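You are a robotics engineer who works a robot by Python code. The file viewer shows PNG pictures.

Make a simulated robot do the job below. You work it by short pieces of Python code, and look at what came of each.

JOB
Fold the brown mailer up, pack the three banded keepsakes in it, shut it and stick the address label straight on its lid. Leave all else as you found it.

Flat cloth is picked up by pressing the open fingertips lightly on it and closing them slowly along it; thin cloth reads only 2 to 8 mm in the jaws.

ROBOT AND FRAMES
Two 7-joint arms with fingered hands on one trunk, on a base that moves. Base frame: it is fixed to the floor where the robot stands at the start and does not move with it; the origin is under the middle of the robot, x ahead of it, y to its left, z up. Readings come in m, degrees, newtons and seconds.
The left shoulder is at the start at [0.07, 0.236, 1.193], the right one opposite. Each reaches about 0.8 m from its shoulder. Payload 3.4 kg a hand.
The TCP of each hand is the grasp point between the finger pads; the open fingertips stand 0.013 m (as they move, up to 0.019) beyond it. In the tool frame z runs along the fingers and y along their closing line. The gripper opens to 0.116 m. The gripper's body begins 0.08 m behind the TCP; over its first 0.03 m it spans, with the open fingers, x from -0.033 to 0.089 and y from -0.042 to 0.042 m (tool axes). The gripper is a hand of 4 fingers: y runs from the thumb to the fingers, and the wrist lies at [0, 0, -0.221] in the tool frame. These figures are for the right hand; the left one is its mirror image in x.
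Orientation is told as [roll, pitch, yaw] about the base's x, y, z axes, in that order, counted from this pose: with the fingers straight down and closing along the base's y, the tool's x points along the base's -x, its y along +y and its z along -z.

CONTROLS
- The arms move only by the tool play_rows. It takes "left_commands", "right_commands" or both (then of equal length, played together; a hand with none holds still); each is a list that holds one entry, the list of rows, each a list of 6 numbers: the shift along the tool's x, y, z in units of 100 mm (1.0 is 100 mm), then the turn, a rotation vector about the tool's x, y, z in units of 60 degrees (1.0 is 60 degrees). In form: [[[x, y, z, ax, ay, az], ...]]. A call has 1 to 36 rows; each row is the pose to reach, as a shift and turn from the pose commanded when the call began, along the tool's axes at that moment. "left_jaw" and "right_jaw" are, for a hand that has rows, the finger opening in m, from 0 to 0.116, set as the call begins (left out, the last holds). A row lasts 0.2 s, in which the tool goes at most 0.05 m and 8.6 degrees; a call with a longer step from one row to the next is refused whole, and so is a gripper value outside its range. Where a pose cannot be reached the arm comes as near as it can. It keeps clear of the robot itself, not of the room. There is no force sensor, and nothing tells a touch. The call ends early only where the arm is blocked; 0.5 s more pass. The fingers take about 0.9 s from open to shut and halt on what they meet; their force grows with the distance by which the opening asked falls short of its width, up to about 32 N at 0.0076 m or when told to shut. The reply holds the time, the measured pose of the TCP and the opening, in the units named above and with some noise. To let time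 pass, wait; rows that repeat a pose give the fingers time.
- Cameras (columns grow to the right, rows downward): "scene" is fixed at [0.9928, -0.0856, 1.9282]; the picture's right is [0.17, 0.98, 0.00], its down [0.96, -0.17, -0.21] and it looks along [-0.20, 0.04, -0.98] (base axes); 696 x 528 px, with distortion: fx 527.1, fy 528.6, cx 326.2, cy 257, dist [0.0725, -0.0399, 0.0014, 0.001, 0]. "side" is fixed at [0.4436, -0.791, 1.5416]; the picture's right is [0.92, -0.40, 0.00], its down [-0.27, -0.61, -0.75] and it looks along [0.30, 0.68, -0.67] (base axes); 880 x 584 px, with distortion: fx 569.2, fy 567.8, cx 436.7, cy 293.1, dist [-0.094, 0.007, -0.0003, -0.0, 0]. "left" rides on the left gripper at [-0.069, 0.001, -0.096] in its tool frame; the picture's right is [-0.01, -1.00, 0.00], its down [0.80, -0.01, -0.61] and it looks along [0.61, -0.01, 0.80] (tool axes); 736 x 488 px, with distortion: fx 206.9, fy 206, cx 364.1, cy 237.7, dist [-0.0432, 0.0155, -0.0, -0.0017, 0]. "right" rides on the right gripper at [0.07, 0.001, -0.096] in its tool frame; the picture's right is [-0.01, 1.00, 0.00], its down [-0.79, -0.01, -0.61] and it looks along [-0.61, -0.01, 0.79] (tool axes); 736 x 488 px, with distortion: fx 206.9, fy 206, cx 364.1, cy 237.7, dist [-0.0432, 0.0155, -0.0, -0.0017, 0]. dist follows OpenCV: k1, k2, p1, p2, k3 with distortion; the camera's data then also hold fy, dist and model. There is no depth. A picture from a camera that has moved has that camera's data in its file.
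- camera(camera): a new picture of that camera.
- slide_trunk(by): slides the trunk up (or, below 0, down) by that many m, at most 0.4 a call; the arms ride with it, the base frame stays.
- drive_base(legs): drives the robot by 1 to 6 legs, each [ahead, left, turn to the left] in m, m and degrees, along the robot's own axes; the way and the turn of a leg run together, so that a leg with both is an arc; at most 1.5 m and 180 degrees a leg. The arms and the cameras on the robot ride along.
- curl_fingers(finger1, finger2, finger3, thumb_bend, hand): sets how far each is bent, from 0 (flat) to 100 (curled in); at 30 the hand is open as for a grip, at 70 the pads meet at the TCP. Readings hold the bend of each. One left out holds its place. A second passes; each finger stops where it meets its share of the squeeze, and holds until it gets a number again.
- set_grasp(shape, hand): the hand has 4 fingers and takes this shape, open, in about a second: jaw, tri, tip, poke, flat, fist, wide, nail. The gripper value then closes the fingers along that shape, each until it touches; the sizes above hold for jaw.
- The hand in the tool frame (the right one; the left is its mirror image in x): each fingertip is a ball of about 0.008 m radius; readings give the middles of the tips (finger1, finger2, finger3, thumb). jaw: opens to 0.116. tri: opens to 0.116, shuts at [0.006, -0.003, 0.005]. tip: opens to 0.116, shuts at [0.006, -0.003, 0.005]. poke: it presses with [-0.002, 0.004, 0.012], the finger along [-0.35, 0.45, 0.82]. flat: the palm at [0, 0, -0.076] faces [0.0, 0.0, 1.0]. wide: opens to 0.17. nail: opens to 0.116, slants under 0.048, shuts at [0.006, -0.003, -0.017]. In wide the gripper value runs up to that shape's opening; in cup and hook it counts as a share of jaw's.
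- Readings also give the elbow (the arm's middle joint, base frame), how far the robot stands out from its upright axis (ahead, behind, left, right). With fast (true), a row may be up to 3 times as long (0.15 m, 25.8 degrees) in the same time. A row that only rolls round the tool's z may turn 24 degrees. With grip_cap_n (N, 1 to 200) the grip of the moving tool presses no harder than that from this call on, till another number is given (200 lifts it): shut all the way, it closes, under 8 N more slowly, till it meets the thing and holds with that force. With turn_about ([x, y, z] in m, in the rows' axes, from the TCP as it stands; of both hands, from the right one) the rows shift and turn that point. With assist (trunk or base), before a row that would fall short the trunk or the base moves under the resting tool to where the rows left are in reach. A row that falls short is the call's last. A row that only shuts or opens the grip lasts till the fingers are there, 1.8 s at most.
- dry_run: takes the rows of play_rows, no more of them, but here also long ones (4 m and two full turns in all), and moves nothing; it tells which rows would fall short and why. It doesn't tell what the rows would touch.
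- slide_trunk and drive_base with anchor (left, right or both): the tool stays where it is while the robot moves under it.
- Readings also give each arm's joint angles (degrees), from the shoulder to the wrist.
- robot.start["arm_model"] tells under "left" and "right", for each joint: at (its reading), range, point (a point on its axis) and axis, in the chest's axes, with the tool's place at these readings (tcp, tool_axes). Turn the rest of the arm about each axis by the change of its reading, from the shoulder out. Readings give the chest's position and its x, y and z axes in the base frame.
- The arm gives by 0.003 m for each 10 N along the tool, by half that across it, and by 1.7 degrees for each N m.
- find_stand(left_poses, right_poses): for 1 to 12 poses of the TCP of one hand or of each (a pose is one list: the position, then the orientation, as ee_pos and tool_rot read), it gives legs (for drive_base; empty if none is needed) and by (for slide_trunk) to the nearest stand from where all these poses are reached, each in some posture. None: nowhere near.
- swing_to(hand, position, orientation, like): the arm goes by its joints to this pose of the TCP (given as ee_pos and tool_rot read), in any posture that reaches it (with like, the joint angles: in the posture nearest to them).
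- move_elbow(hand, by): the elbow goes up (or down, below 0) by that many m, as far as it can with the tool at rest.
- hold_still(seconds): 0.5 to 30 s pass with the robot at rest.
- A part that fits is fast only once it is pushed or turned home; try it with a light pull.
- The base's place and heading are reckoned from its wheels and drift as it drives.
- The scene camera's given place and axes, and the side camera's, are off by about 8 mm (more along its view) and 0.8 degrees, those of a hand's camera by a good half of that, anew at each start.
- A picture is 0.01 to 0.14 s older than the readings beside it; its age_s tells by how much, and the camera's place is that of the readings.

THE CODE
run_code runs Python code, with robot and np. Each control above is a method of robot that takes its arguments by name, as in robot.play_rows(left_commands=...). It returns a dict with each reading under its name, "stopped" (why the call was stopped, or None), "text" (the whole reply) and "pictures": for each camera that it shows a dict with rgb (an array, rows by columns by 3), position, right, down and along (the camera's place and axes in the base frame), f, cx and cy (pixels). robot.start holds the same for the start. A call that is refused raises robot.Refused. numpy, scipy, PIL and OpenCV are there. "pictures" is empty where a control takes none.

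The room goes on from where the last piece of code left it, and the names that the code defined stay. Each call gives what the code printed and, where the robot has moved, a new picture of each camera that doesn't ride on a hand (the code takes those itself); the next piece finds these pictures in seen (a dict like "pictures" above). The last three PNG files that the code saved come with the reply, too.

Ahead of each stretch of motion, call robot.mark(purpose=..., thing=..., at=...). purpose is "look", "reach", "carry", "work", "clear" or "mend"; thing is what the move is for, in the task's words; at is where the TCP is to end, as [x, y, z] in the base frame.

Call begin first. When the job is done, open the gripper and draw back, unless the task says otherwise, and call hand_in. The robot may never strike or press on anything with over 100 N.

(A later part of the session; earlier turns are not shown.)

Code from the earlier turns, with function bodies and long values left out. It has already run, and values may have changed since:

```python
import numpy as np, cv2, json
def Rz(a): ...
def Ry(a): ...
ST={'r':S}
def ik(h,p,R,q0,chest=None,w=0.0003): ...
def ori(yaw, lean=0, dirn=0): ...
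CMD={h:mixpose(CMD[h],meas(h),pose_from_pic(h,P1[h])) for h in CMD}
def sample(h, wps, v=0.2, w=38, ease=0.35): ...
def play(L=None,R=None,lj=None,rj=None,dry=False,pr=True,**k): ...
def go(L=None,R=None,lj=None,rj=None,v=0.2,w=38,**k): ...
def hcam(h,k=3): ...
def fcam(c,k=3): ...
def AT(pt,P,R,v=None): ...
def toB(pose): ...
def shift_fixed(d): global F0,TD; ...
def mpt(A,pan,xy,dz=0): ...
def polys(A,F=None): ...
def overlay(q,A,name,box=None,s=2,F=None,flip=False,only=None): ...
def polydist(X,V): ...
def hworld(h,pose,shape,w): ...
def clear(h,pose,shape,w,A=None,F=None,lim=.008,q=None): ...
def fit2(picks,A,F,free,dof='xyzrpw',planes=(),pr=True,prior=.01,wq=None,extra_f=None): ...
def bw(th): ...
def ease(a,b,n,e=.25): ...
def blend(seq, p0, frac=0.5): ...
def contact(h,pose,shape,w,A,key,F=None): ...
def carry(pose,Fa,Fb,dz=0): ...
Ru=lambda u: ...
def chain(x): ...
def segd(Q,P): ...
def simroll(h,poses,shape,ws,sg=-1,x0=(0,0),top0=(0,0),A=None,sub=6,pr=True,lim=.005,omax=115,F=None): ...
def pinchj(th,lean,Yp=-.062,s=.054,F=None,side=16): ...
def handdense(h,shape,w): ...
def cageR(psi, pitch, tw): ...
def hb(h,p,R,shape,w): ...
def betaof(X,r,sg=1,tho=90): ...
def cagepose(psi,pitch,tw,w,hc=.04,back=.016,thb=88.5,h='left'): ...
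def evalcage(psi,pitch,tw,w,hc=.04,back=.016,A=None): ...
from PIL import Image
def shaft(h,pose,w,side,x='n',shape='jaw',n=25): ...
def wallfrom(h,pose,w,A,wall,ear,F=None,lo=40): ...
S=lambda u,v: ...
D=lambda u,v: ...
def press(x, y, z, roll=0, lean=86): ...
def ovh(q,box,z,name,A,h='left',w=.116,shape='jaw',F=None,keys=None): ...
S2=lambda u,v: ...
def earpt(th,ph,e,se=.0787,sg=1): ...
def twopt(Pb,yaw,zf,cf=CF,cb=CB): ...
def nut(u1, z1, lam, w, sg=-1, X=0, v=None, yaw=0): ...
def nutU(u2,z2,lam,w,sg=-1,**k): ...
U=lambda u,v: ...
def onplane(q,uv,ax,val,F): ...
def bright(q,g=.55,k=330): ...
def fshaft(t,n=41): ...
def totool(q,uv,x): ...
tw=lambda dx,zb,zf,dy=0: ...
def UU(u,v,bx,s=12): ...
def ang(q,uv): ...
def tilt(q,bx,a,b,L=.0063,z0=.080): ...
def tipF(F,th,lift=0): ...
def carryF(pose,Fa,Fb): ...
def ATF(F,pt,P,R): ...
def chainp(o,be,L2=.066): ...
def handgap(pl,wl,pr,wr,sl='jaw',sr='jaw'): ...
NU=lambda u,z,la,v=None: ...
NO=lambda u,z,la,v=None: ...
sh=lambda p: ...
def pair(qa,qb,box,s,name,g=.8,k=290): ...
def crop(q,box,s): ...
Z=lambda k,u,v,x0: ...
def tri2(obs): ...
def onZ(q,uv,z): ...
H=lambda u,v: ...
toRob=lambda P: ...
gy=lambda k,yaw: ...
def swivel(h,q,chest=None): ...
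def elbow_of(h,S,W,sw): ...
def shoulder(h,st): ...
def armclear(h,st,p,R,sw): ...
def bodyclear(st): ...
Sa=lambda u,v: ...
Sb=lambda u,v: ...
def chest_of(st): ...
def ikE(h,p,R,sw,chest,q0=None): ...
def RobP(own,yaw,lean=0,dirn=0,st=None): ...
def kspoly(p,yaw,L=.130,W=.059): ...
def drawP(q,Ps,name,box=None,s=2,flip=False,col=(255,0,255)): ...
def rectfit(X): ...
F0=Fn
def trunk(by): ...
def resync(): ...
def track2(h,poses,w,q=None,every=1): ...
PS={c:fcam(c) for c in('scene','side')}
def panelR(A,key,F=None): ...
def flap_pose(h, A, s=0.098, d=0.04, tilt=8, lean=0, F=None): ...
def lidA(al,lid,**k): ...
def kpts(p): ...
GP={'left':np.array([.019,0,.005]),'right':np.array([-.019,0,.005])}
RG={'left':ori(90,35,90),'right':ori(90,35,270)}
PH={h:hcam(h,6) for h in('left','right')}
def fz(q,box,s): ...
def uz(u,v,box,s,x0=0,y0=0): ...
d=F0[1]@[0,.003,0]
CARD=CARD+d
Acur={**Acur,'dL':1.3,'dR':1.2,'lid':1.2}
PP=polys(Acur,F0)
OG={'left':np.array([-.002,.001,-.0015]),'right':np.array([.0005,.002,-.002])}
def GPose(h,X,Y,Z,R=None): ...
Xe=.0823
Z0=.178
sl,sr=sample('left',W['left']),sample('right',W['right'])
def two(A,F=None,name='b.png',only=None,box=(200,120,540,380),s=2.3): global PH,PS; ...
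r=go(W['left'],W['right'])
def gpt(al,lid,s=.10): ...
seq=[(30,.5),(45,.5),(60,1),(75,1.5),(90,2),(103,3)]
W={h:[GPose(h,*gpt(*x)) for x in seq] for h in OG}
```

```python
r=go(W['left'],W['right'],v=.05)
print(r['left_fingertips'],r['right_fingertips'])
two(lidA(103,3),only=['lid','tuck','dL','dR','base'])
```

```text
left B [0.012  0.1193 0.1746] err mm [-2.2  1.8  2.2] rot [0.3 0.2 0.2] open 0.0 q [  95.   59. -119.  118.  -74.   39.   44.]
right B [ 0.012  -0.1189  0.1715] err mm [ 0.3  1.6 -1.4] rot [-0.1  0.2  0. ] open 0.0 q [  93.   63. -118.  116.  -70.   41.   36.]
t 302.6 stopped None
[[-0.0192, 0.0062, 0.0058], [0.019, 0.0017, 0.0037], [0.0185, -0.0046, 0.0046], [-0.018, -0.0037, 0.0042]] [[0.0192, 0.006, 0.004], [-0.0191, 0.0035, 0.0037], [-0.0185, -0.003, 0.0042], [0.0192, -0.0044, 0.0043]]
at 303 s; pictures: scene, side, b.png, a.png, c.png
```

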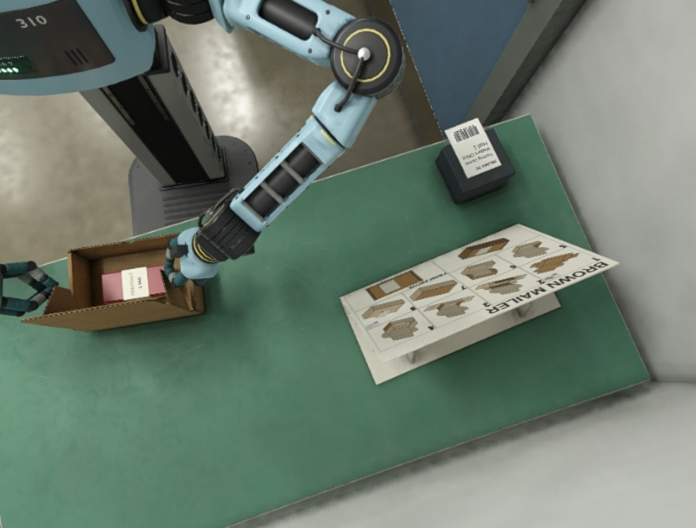

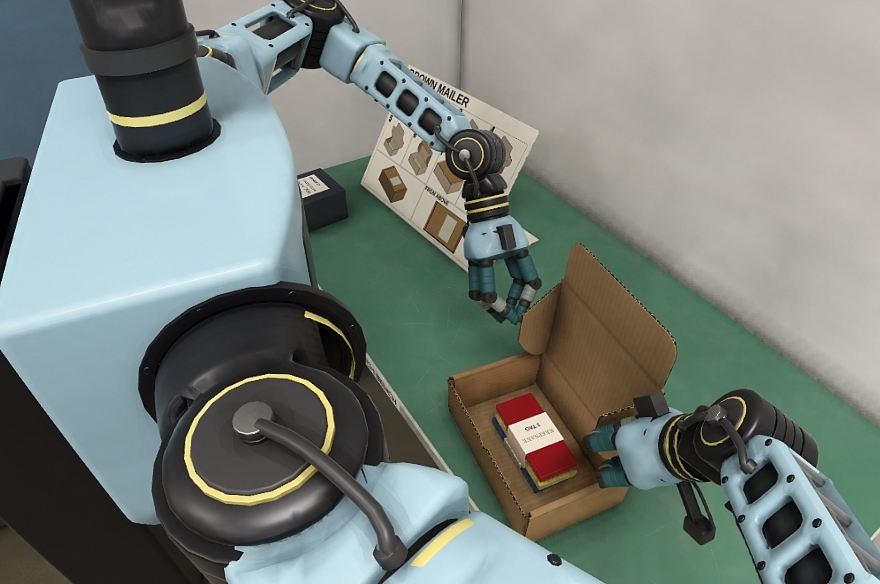

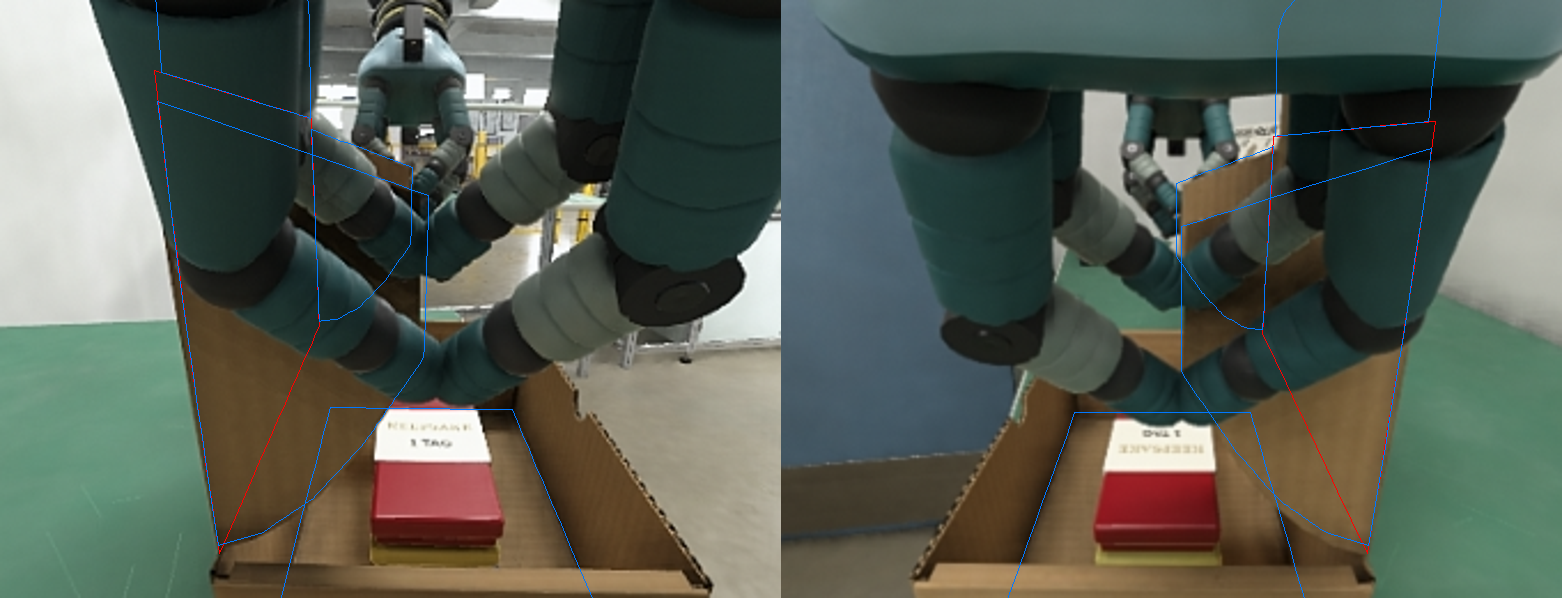

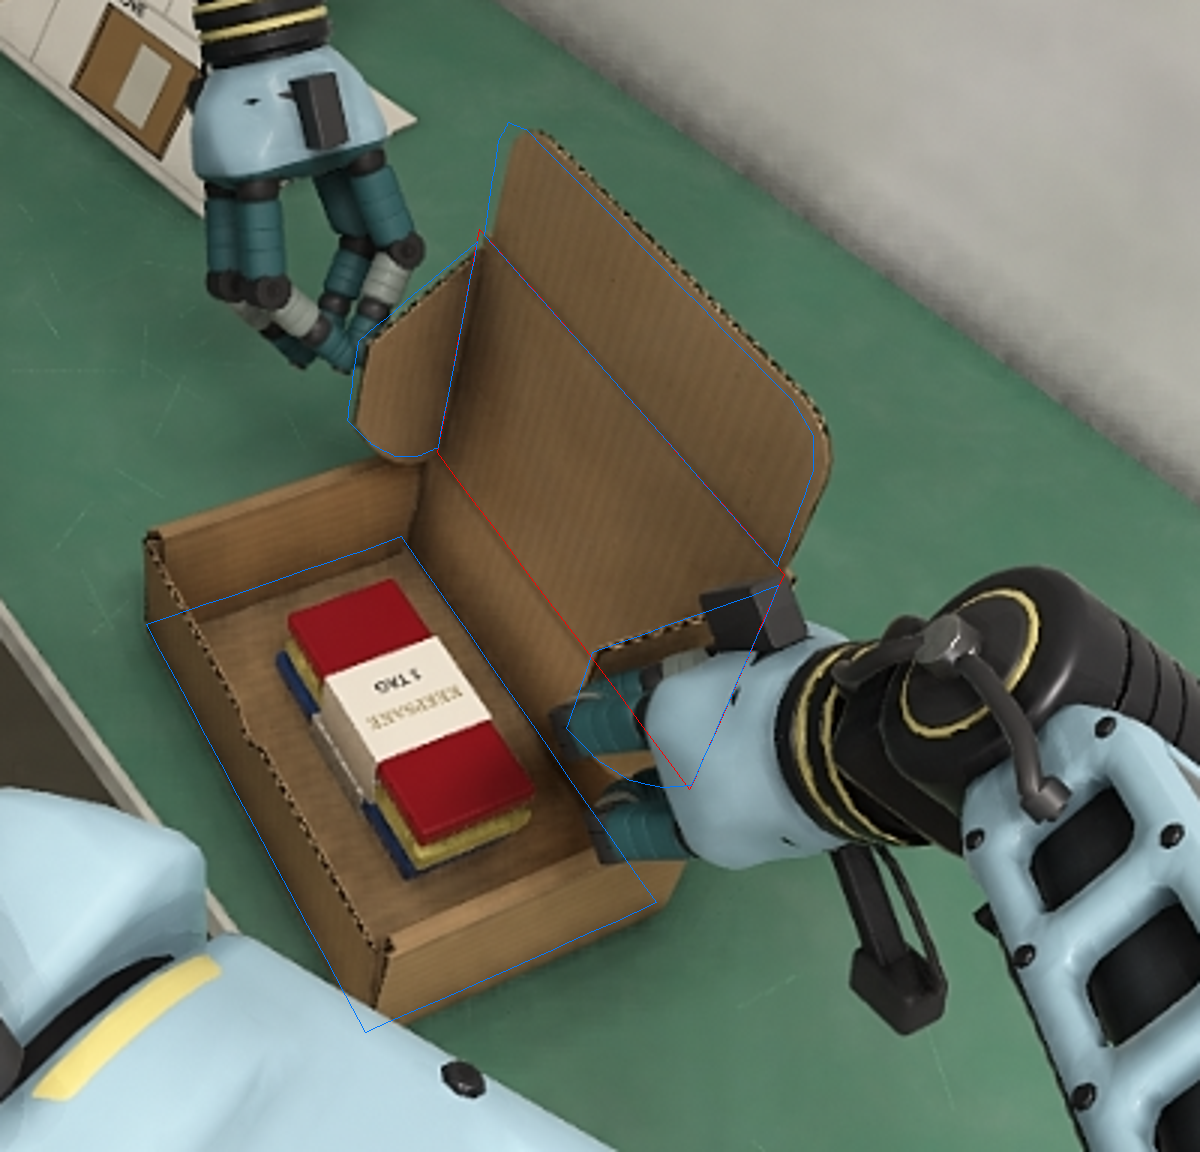

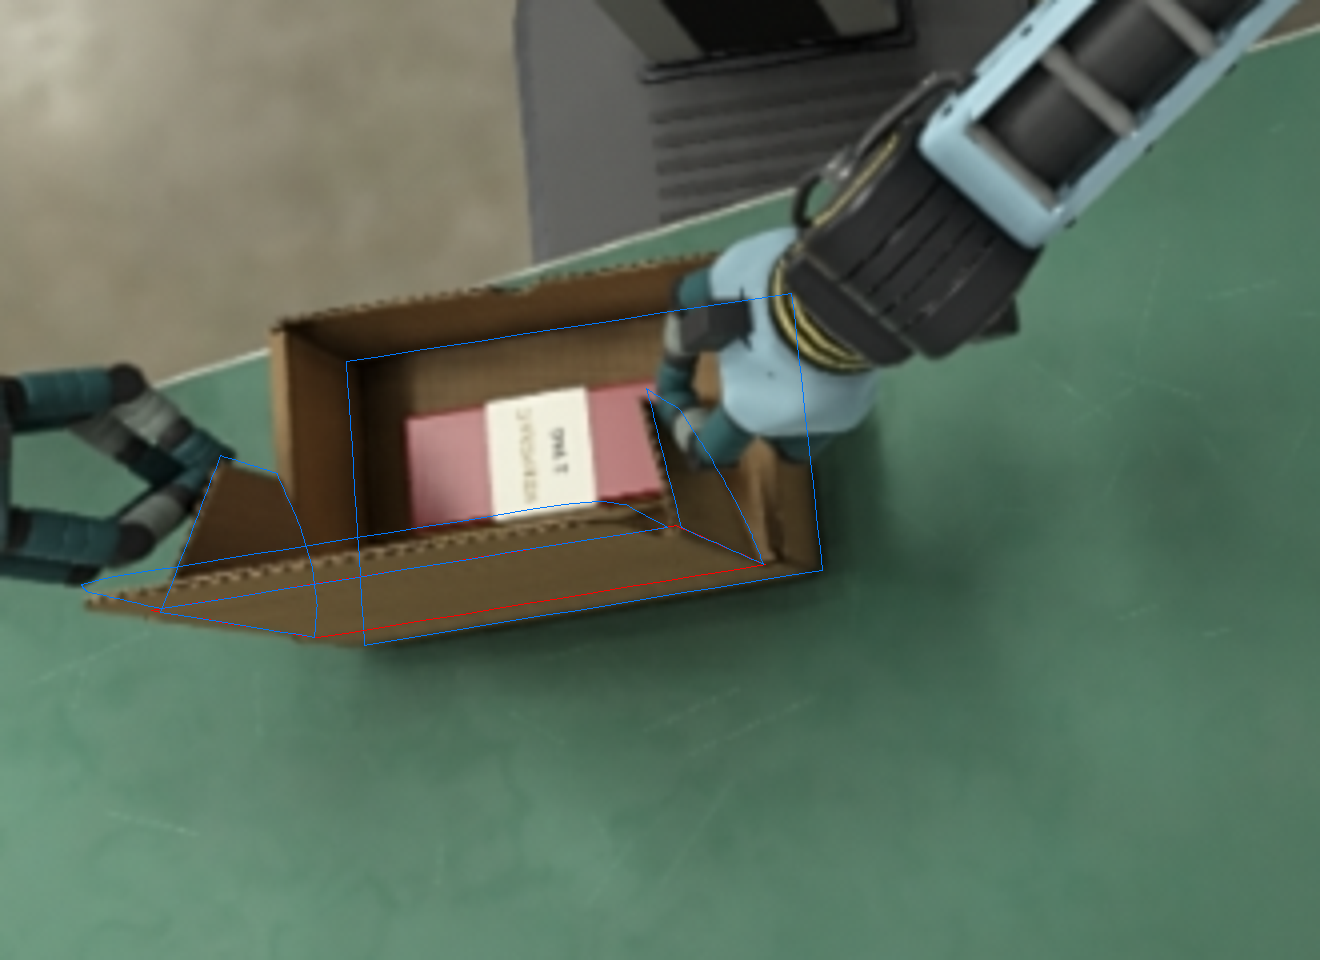

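```python
BK={'left':np.array([.019,-.005,.005]),'right':np.array([-.019,-.005,.005])}
for h in BK:
    print(h,(F0[1].T@(CMD[h][1]@(BK[h]-GP[h]))).round(4))
HG=mpt(Acur,'lid',(.1535,0),-.0011); print(HG)
def closeW(h,dl,turn=.35,lean=38):
    sg=1 if h=='left' else -1; p,R=toB(CMD[h]); C=p+R@BK[h]; out=[]
    for a in np.linspace(0,dl,7)[1:]:
        Q=Ry(-a); c=HG+Q@(C-HG); u=a/dl
        out.append(AT(BK[h],c,Ry(-a*turn)@ori(90,35+(lean-35)*u,90 if sg>0 else 270)))
    return out
for turn,lean in((0,35),(.35,38)):
  for h in BK:
    q=ST['r'][h+'_joint angles']
    for a,p in zip(np.linspace(0,48,7)[1:],closeW(h,48,turn,lean)):
        q,e_,a_=ik(h,*p,q); X,rr,N=hworld(h,p,'jaw',0.); A=lidA(105,1.5+a); m=np.array([not n.startswith('tip') for n in N]); V=polys(A,F0)
        dd={k:(polydist(X[m],V[k])-rr[m]-.0011) for k in('lid','tuck','d'+h[0].upper())}
        if a>20: print(turn,h,round(a),q.round(0),toB(p)[0].round(3),{k:(str(N[m][v.argmin()]),round(v.min()*1e3)) for k,v in dd.items()},[c for c in clear(h,p,'jaw',0.,A,F0,lim=.012,q=q) if c[0] in 'osif'])
```

```text
left [ 0.005 -0.     0.   ]
right [ 0.005 -0.    -0.   ]
[0.0809 0.     0.0777]
0 left 24 [  91.   60. -124.  121.  -81.   32.   47.] [-0.022  0.118  0.139] {'lid': ('mid-n', 13), 'tuck': ('prox-n', 24), 'dL': ('mid-n', 0)} []
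0 left 32 [  89.   59. -125.  121.  -84.   30.   48.] [-0.03   0.118  0.124] {'lid': ('mid-n', 11), 'tuck': ('prox-n', 25), 'dL': ('mid-n', 0)} []
0 left 40 [  88.   58. -126.  120.  -86.   28.   49.] [-0.037  0.118  0.109] {'lid': ('mid-n', 10), 'tuck': ('prox-n', 28), 'dL': ('mid-n', 0)} ['oL:tip-c 10', 'sL:tip-c 10']
0 left 48 [  85.   57. -127.  119.  -88.   25.   49.] [-0.041  0.118  0.093] {'lid': ('mid-n', 10), 'tuck': ('box', 28), 'dL': ('mid-n', 0)} ['fL:tip+c 6', 'oL:tip-c 3', 'sL:tip-c 3', 'iL:tip-c 9']
0 right 24 [  90.   65. -122.  120.  -77.   36.   38.] [-0.024 -0.121  0.138] {'lid': ('mid-n', 16), 'tuck': ('prox-n', 27), 'dR': ('mid-n', 4)} []
0 right 32 [  88.   65. -124.  120.  -79.   33.   38.] [-0.033 -0.121  0.123] {'lid': ('mid-n', 15), 'tuck': ('prox-n', 28), 'dR': ('mid-n', 4)} []
0 right 40 [  86.   64. -125.  119.  -81.   31.   38.] [-0.039 -0.121  0.108] {'lid': ('mid-n', 14), 'tuck': ('prox-n', 30), 'dR': ('mid-n', 4)} ['oR:tip+c 12', 'sR:tip+c 12']
0 right 48 [  84.   63. -125.  118.  -81.   28.   37.] [-0.043 -0.121  0.091] {'lid': ('mid-n', 14), 'tuck': ('box', 31), 'dR': ('mid-n', 4)} ['fR:tip-c 9', 'oR:tip+c 6', 'sR:tip+c 6']
0.35 left 24 [  90.   63. -125.  125.  -97.   26.   54.] [-0.021  0.117  0.137] {'lid': ('mid-n', 16), 'tuck': ('prox-n', 25), 'dL': ('mid-n', 0)} []
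0.35 left 32 [  86.   64. -125.  126. -109.   23.   60.] [-0.029  0.117  0.123] {'lid': ('mid-n', 14), 'tuck': ('prox-n', 26), 'dL': ('mid-n', 0)} []
0.35 left 40 [  79.   65. -123.  126. -121.   20.   66.] [-0.035  0.117  0.107] {'lid': ('mid-n', 13), 'tuck': ('prox-n', 27), 'dL': ('mid-n', 1)} ['fL:tip+c 11', 'oL:tip+c 7', 'sL:tip+c 7', 'iL:tip+c 11']
0.35 left 48 [  72.   65. -119.  125. -132.   19.   71.] [-0.038  0.117  0.091] {'lid': ('mid-n', 13), 'tuck': ('prox-n', 28), 'dL': ('mid-n', 1)} ['fL:tip+c 5', 'oL:tip+c 2', 'sL:tip-c 2', 'iL:tip+c 8']
0.35 right 24 [  89.   69. -124.  124.  -88.   28.   40.] [-0.023 -0.12   0.137] {'lid': ('mid-n', 19), 'tuck': ('prox-n', 29), 'dR': ('mid-n', 4)} []
0.35 right 32 [  86.   69. -126.  125.  -96.   23.   43.] [-0.031 -0.12   0.122] {'lid': ('mid-n', 18), 'tuck': ('prox-n', 29), 'dR': ('mid-n', 4)} []
0.35 right 40 [  82.   70. -126.  125. -106.   19.   48.] [-0.037 -0.12   0.106] {'lid': ('mid-n', 17), 'tuck': ('prox-n', 30), 'dR': ('mid-n', 4)} ['oR:tip+c 8', 'sR:tip+c 8']
0.35 right 48 [  76.   69. -124.  124. -116.   15.   53.] [-0.04  -0.12   0.089] {'lid': ('mid-n', 17), 'tuck': ('prox-n', 31), 'dR': ('mid-n', 4)} ['fR:tip+c 8', 'oR:tip+c 5', 'sR:tip-c 5', 'iR:tip+n 9']
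at 303 s; pictures: none, as the robot has not moved
```

```python
robot.mark(purpose='work',thing='lid of the mailer',at=[float(x) for x in closeW('left',45,0,35)[-1][0]])
W={h:closeW(h,26,0,35) for h in BK}
r=go(W['left'],W['right'],v=.05)
two(lidA(105,27.5),only=['lid','tuck','dL','dR','base'],box=(130,110,610,450),s=1.65)
```

```text
left B [-0.0258  0.1191  0.137 ] err mm [-1.6  1.6  1.9] rot [0.3 0.2 0.1] open 0.0 q [  92.   60. -126.  122.  -83.   31.   49.]
right B [-0.0253 -0.1184  0.1334] err mm [ 1.2  2.1 -1. ] rot [ 0.   0.1 -0. ] open 0.0 q [  90.   65. -124.  120.  -78.   34.   39.]
t 304.7 stopped None
at 305 s; pictures: scene, side, b.png, a.png, c.png
```

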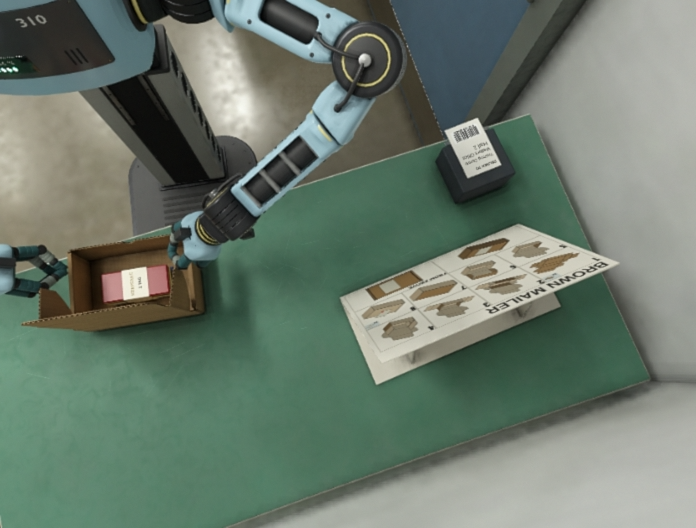

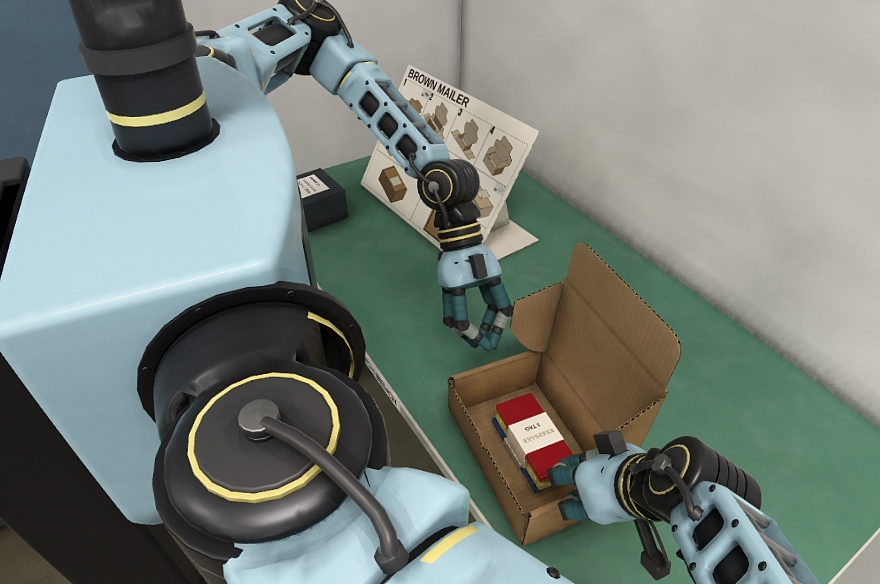

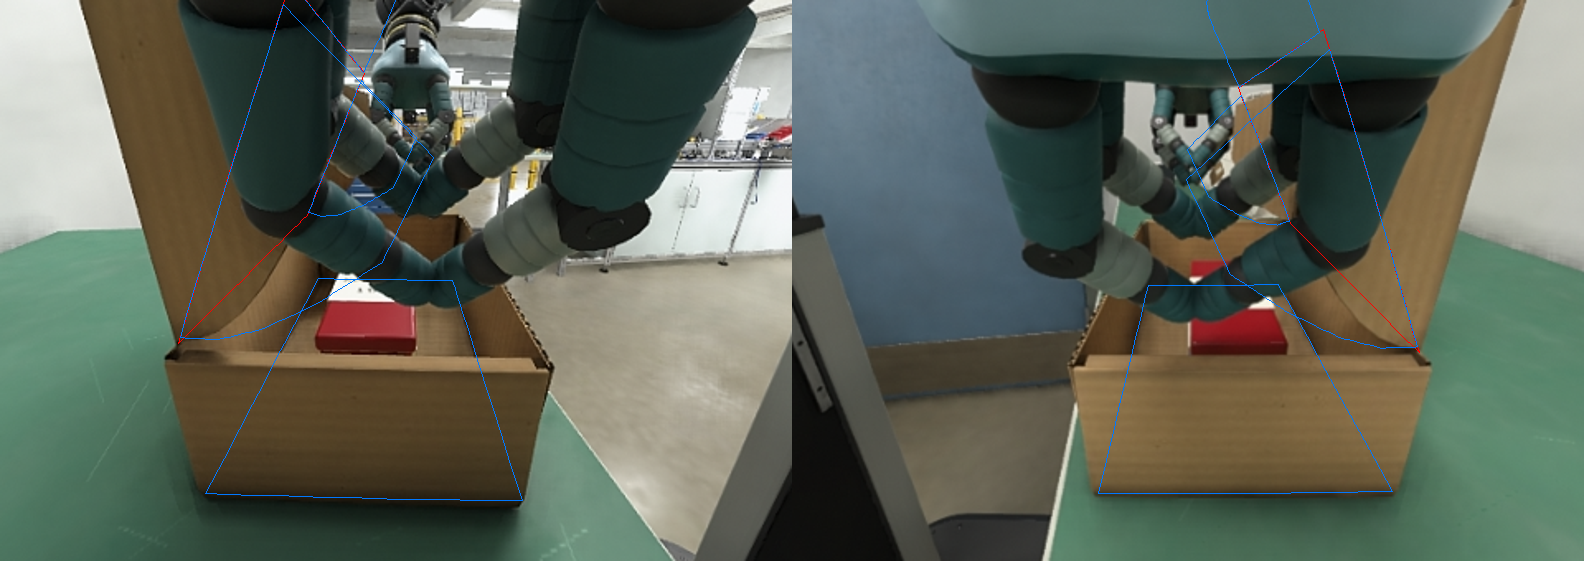

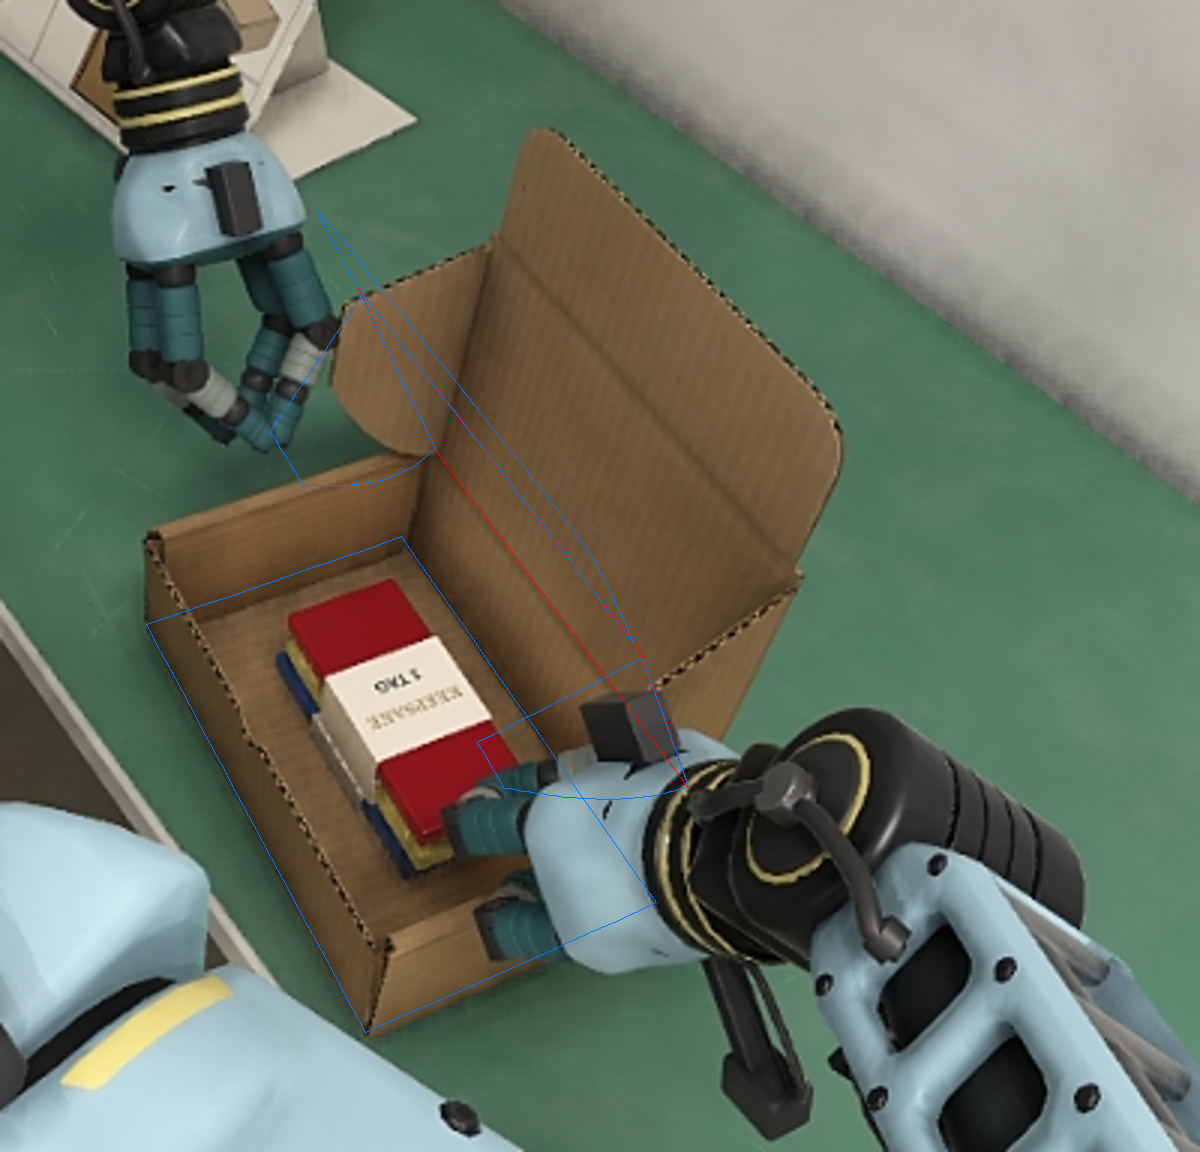

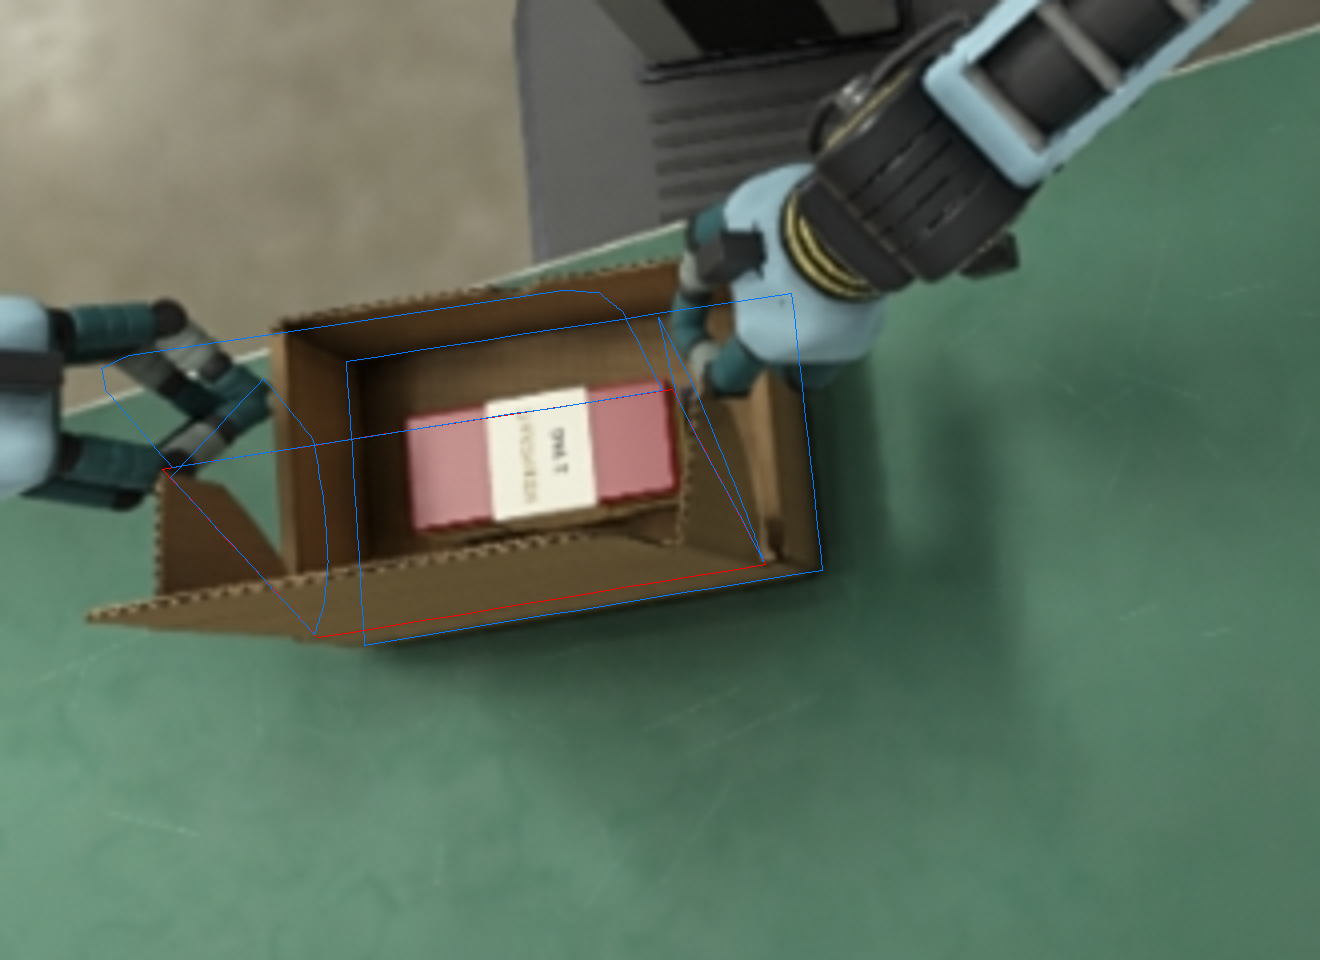

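```python
pk=[(PS['side'],(400+(346+.5)/3-.5,200+(305+.5)/3-.5),'dL',(.271,.1765)),(PS['scene'],S(160,470),'dR',(.271,-.1765)),(PS['scene'],S(88,618),'tuck',(.365,-.10)),(PS['scene'],S(680,543),'dL',(.295,.107)),(PS['side'],(400+(801+.5)/3-.5,200+(577+.5)/3-.5),'lid',(.302,-.107))]
Fn,An=fit2(pk,lidA(82,0),F0,['dL','dR','lid'],'')
WJ=.046
def corner(h,lid,al,rho,sb=.11,vb=-.0097,lean=32,yw=13,A=None):
    sg=1 if h=='left' else -1; R=Ry(-rho)@Rz(sg*yw*-1)@ori(90,lean,90 if sg>0 else 270)
    tb=np.array([sg*.019,-(WJ/2+.008),.005]); tf=tb*[1,-1,1]; dl=R@(tf-tb)
    o,Q=panelR({**Acur,'lid':lid},'lid',(np.zeros(3),np.eye(3))); dv=dl@Q[:,2]; vf=vb+dv; a=np.radians(al)
    d=(vf+.0011+.0076*np.cos(a))/np.sin(a); Yf=.107+d*np.cos(a)+.0076*np.sin(a)
    Pb=o+Q@[.1535+sb,sg*Yf-dl[1],vb]
    return AT(tb,Pb-OG[h],R),(round(d,3),round(sb+dl@Q[:,0],3),round(abs(Pb[1]),3))
plan=[(0,55,0,.112,-.024),(0,75,0,.112,-.015),(0,100,0,.112,-.0105),(12,100,5,.105,-.0097),(24,100,10,.097,-.0097),(36,100,15,.089,-.0097),(47,100,19,.082,-.0097)]
for h in BK:
    q=ST['r'][h+'_joint angles']
    for x in plan:
        p,inf=corner(h,*x); q,e_,a_=ik(h,*p,q); X,rr,N=hworld(h,(p[0]+F0[1]@OG[h],p[1]),'jaw',WJ); A=lidA(x[1],x[0]); m=np.array([not n.startswith('tip') for n in N]); V=polys(A,F0)
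        dd={k:(polydist(X[m],V[k])-rr[m]-.0011) for k in('lid','tuck','d'+h[0].upper())}
        print(h,x[:2],q.round(0),inf,{k:(str(N[m][v.argmin()]),round(v.min()*1e3)) for k,v in dd.items()},[c for c in clear(h,p,'jaw',WJ,A,F0,lim=.012,q=q) if c[0] in 'osif'])
```

```text
pose [ 0.7524 -0.4429  0.8225] [ 0.    0.   -1.21] {'dL': 86.6, 'dR': 83.6, 'lid': 0.0} res [0.  0.9 1.5 0.8 3.3] []
left (0, 55) [  90.   50. -110.   92.  -58.   58.   15.] (np.float64(0.051), np.float64(0.109), np.float64(0.129)) {'lid': ('mid-n', 27), 'tuck': ('mid-n', 40), 'dL': ('mid+n', 1)} []
left (0, 75) [  91.   49. -110.   95.  -59.   56.   18.] (np.float64(0.05), np.float64(0.109), np.float64(0.113)) {'lid': ('mid-n', 11), 'tuck': ('mid-n', 26), 'dL': ('mid+n', 2)} []
left (0, 100) [  91.   47. -111.   96.  -60.   54.   22.] (np.float64(0.05), np.float64(0.109), np.float64(0.092)) {'lid': ('mid-n', 5), 'tuck': ('mid-n', 16), 'dL': ('mid+n', 3)} []
left (12, 100) [  92.   51. -113.  106.  -68.   47.   27.] (np.float64(0.051), np.float64(0.109), np.float64(0.092)) {'lid': ('mid-n', 5), 'tuck': ('box', 21), 'dL': ('mid+n', 3)} []
left (24, 100) [  92.   55. -117.  113.  -79.   40.   32.] (np.float64(0.05), np.float64(0.109), np.float64(0.092)) {'lid': ('mid-n', 5), 'tuck': ('box', 22), 'dL': ('mid+n', 2)} []
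left (36, 100) [  91.   57. -120.  119.  -92.   34.   40.] (np.float64(0.048), np.float64(0.108), np.float64(0.092)) {'lid': ('mid-n', 6), 'tuck': ('box', 28), 'dL': ('mid+n', 2)} []
left (47, 100) [  88.   58. -121.  121. -105.   31.   47.] (np.float64(0.046), np.float64(0.108), np.float64(0.093)) {'lid': ('mid-n', 6), 'tuck': ('prox+n', 29), 'dL': ('mid+n', 2)} []
right (0, 55) [  91.   52. -110.   91.  -56.   60.   10.] (np.float64(0.051), np.float64(0.109), np.float64(0.129)) {'lid': ('mid-n', 27), 'tuck': ('mid-n', 40), 'dR': ('mid+n', 1)} []
right (0, 75) [  91.   52. -111.   94.  -57.   58.   13.] (np.float64(0.05), np.float64(0.109), np.float64(0.113)) {'lid': ('mid-n', 11), 'tuck': ('mid-n', 26), 'dR': ('mid+n', 2)} []
right (0, 100) [  91.   50. -111.   96.  -58.   56.   17.] (np.float64(0.05), np.float64(0.109), np.float64(0.092)) {'lid': ('mid-n', 5), 'tuck': ('mid-n', 16), 'dR': ('mid+n', 3)} []
right (12, 100) [  92.   55. -114.  106.  -66.   49.   21.] (np.float64(0.051), np.float64(0.109), np.float64(0.092)) {'lid': ('mid-n', 5), 'tuck': ('box', 21), 'dR': ('mid+n', 3)} []
right (24, 100) [  92.   59. -117.  113.  -75.   42.   25.] (np.float64(0.05), np.float64(0.109), np.float64(0.092)) {'lid': ('mid-n', 5), 'tuck': ('box', 22), 'dR': ('mid+n', 2)} []
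right (36, 100) [  91.   62. -120.  118.  -87.   36.   30.] (np.float64(0.048), np.float64(0.108), np.float64(0.092)) {'lid': ('mid-n', 6), 'tuck': ('box', 28), 'dR': ('mid+n', 2)} []
right (47, 100) [  89.   63. -122.  121.  -98.   31.   36.] (np.float64(0.046), np.float64(0.108), np.float64(0.093)) {'lid': ('mid-n', 6), 'tuck': ('prox+n', 29), 'dR': ('mid+n', 2)} []
at 305 s; pictures: none, as the robot has not moved
```

```python
W={}
for h in BK:
    sg=1 if h=='left' else -1; p0,R0_=toB(CMD[h]); pe,Re=toB(corner(h,0,55,0,.112,-.024)[0])
    W[h]=[AT((0,0,0),p0+[.0,sg*.045,.008],ori(90,34,90*sg)),AT((0,0,0),p0+[.018,sg*.085,.025],Rz(-sg*5)@ori(90,33,90*sg)),AT((0,0,0),pe+[-.012,sg*.046,-.002],Re),AT((0,0,0),pe+[.002,sg*.024,0],Re)]
    s=sample(h,W[h],.12,30)
    for i,p in enumerate(s): print(h,i,toB(p)[0].round(3),[clear(h,p,'jaw',WJ,lidA(al,0),F0,lim=.006) for al in(45,58)])
```

```text
left 0 [-0.024  0.123  0.136] [['dL:mid-c -3'], ['dL:prox-n -5']]
left 1 [-0.024  0.141  0.138] [['dL:mid-n -1'], ['dL:mid-n -10']]
left 2 [-0.024  0.163  0.143] [['dL:mid-n 3'], ['dL:mid-n 4']]
left 3 [-0.02   0.184  0.15 ] [[], []]
left 4 [-0.009  0.201  0.158] [[], []]
left 5 [0.011 0.203 0.167] [[], []]
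left 6 [0.033 0.202 0.173] [[], []]
left 7 [0.055 0.201 0.178] [[], []]
left 8 [0.076 0.197 0.182] [[], []]
left 9 [0.085 0.182 0.184] [[], []]
left 10 [0.088 0.177 0.184] [[], []]
right 0 [-0.027 -0.127  0.135] [['dR:mid-c 0'], ['dR:prox-n -5']]
right 1 [-0.027 -0.144  0.138] [['dR:mid-n -0'], ['dR:mid-n -7']]
right 2 [-0.027 -0.166  0.143] [[], []]
right 3 [-0.022 -0.187  0.149] [[], []]
right 4 [-0.011 -0.205  0.158] [[], []]
right 5 [ 0.009 -0.205  0.167] [[], []]
right 6 [ 0.03  -0.204  0.173] [[], []]
right 7 [ 0.052 -0.203  0.179] [[], []]
right 8 [ 0.074 -0.201  0.183] [[], []]
right 9 [ 0.083 -0.185  0.184] [[], []]
right 10 [ 0.085 -0.18   0.184] [[], []]
at 305 s; pictures: none, as the robot has not moved
```

```python
robot.mark(purpose='mend',thing='dust flaps and lid of the mailer',at=[float(x) for x in W['left'][-1][0]])
r=go(W['left'],W['right'],lj=WJ,rj=WJ,v=.12,w=30)
print(r['left_fingertips'],r['right_fingertips'])
two(lidA(52,0),only=['lid','tuck','dL','dR','base'],box=(130,110,610,450),s=1.65)
```

```text
left B [0.0873 0.1774 0.1836] err mm [-0.3  0.7 -0.4] rot [0.4 0.2 0.3] open 0.0467 q [  94.   53. -114.   93.  -55.   58.   12.]
right B [ 0.0873 -0.1777  0.1821] err mm [ 2.1  2.1 -2.4] rot [-0.4  0.  -0. ] open 0.0461 q [  94.   54. -115.   90.  -54.   60.    7.]
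t 307.5 stopped None
[[-0.0187, 0.0308, 0.0046], [0.0194, 0.0306, 0.0043], [0.0188, -0.0308, 0.0039], [-0.0187, -0.0313, 0.0053]] [[0.0188, 0.031, 0.0053], [-0.019, 0.0316, 0.0043], [-0.0192, -0.031, 0.0042], [0.0179, -0.0317, 0.0047]]
at 307 s; pictures: scene, side, b.png, a.png, c.png
```

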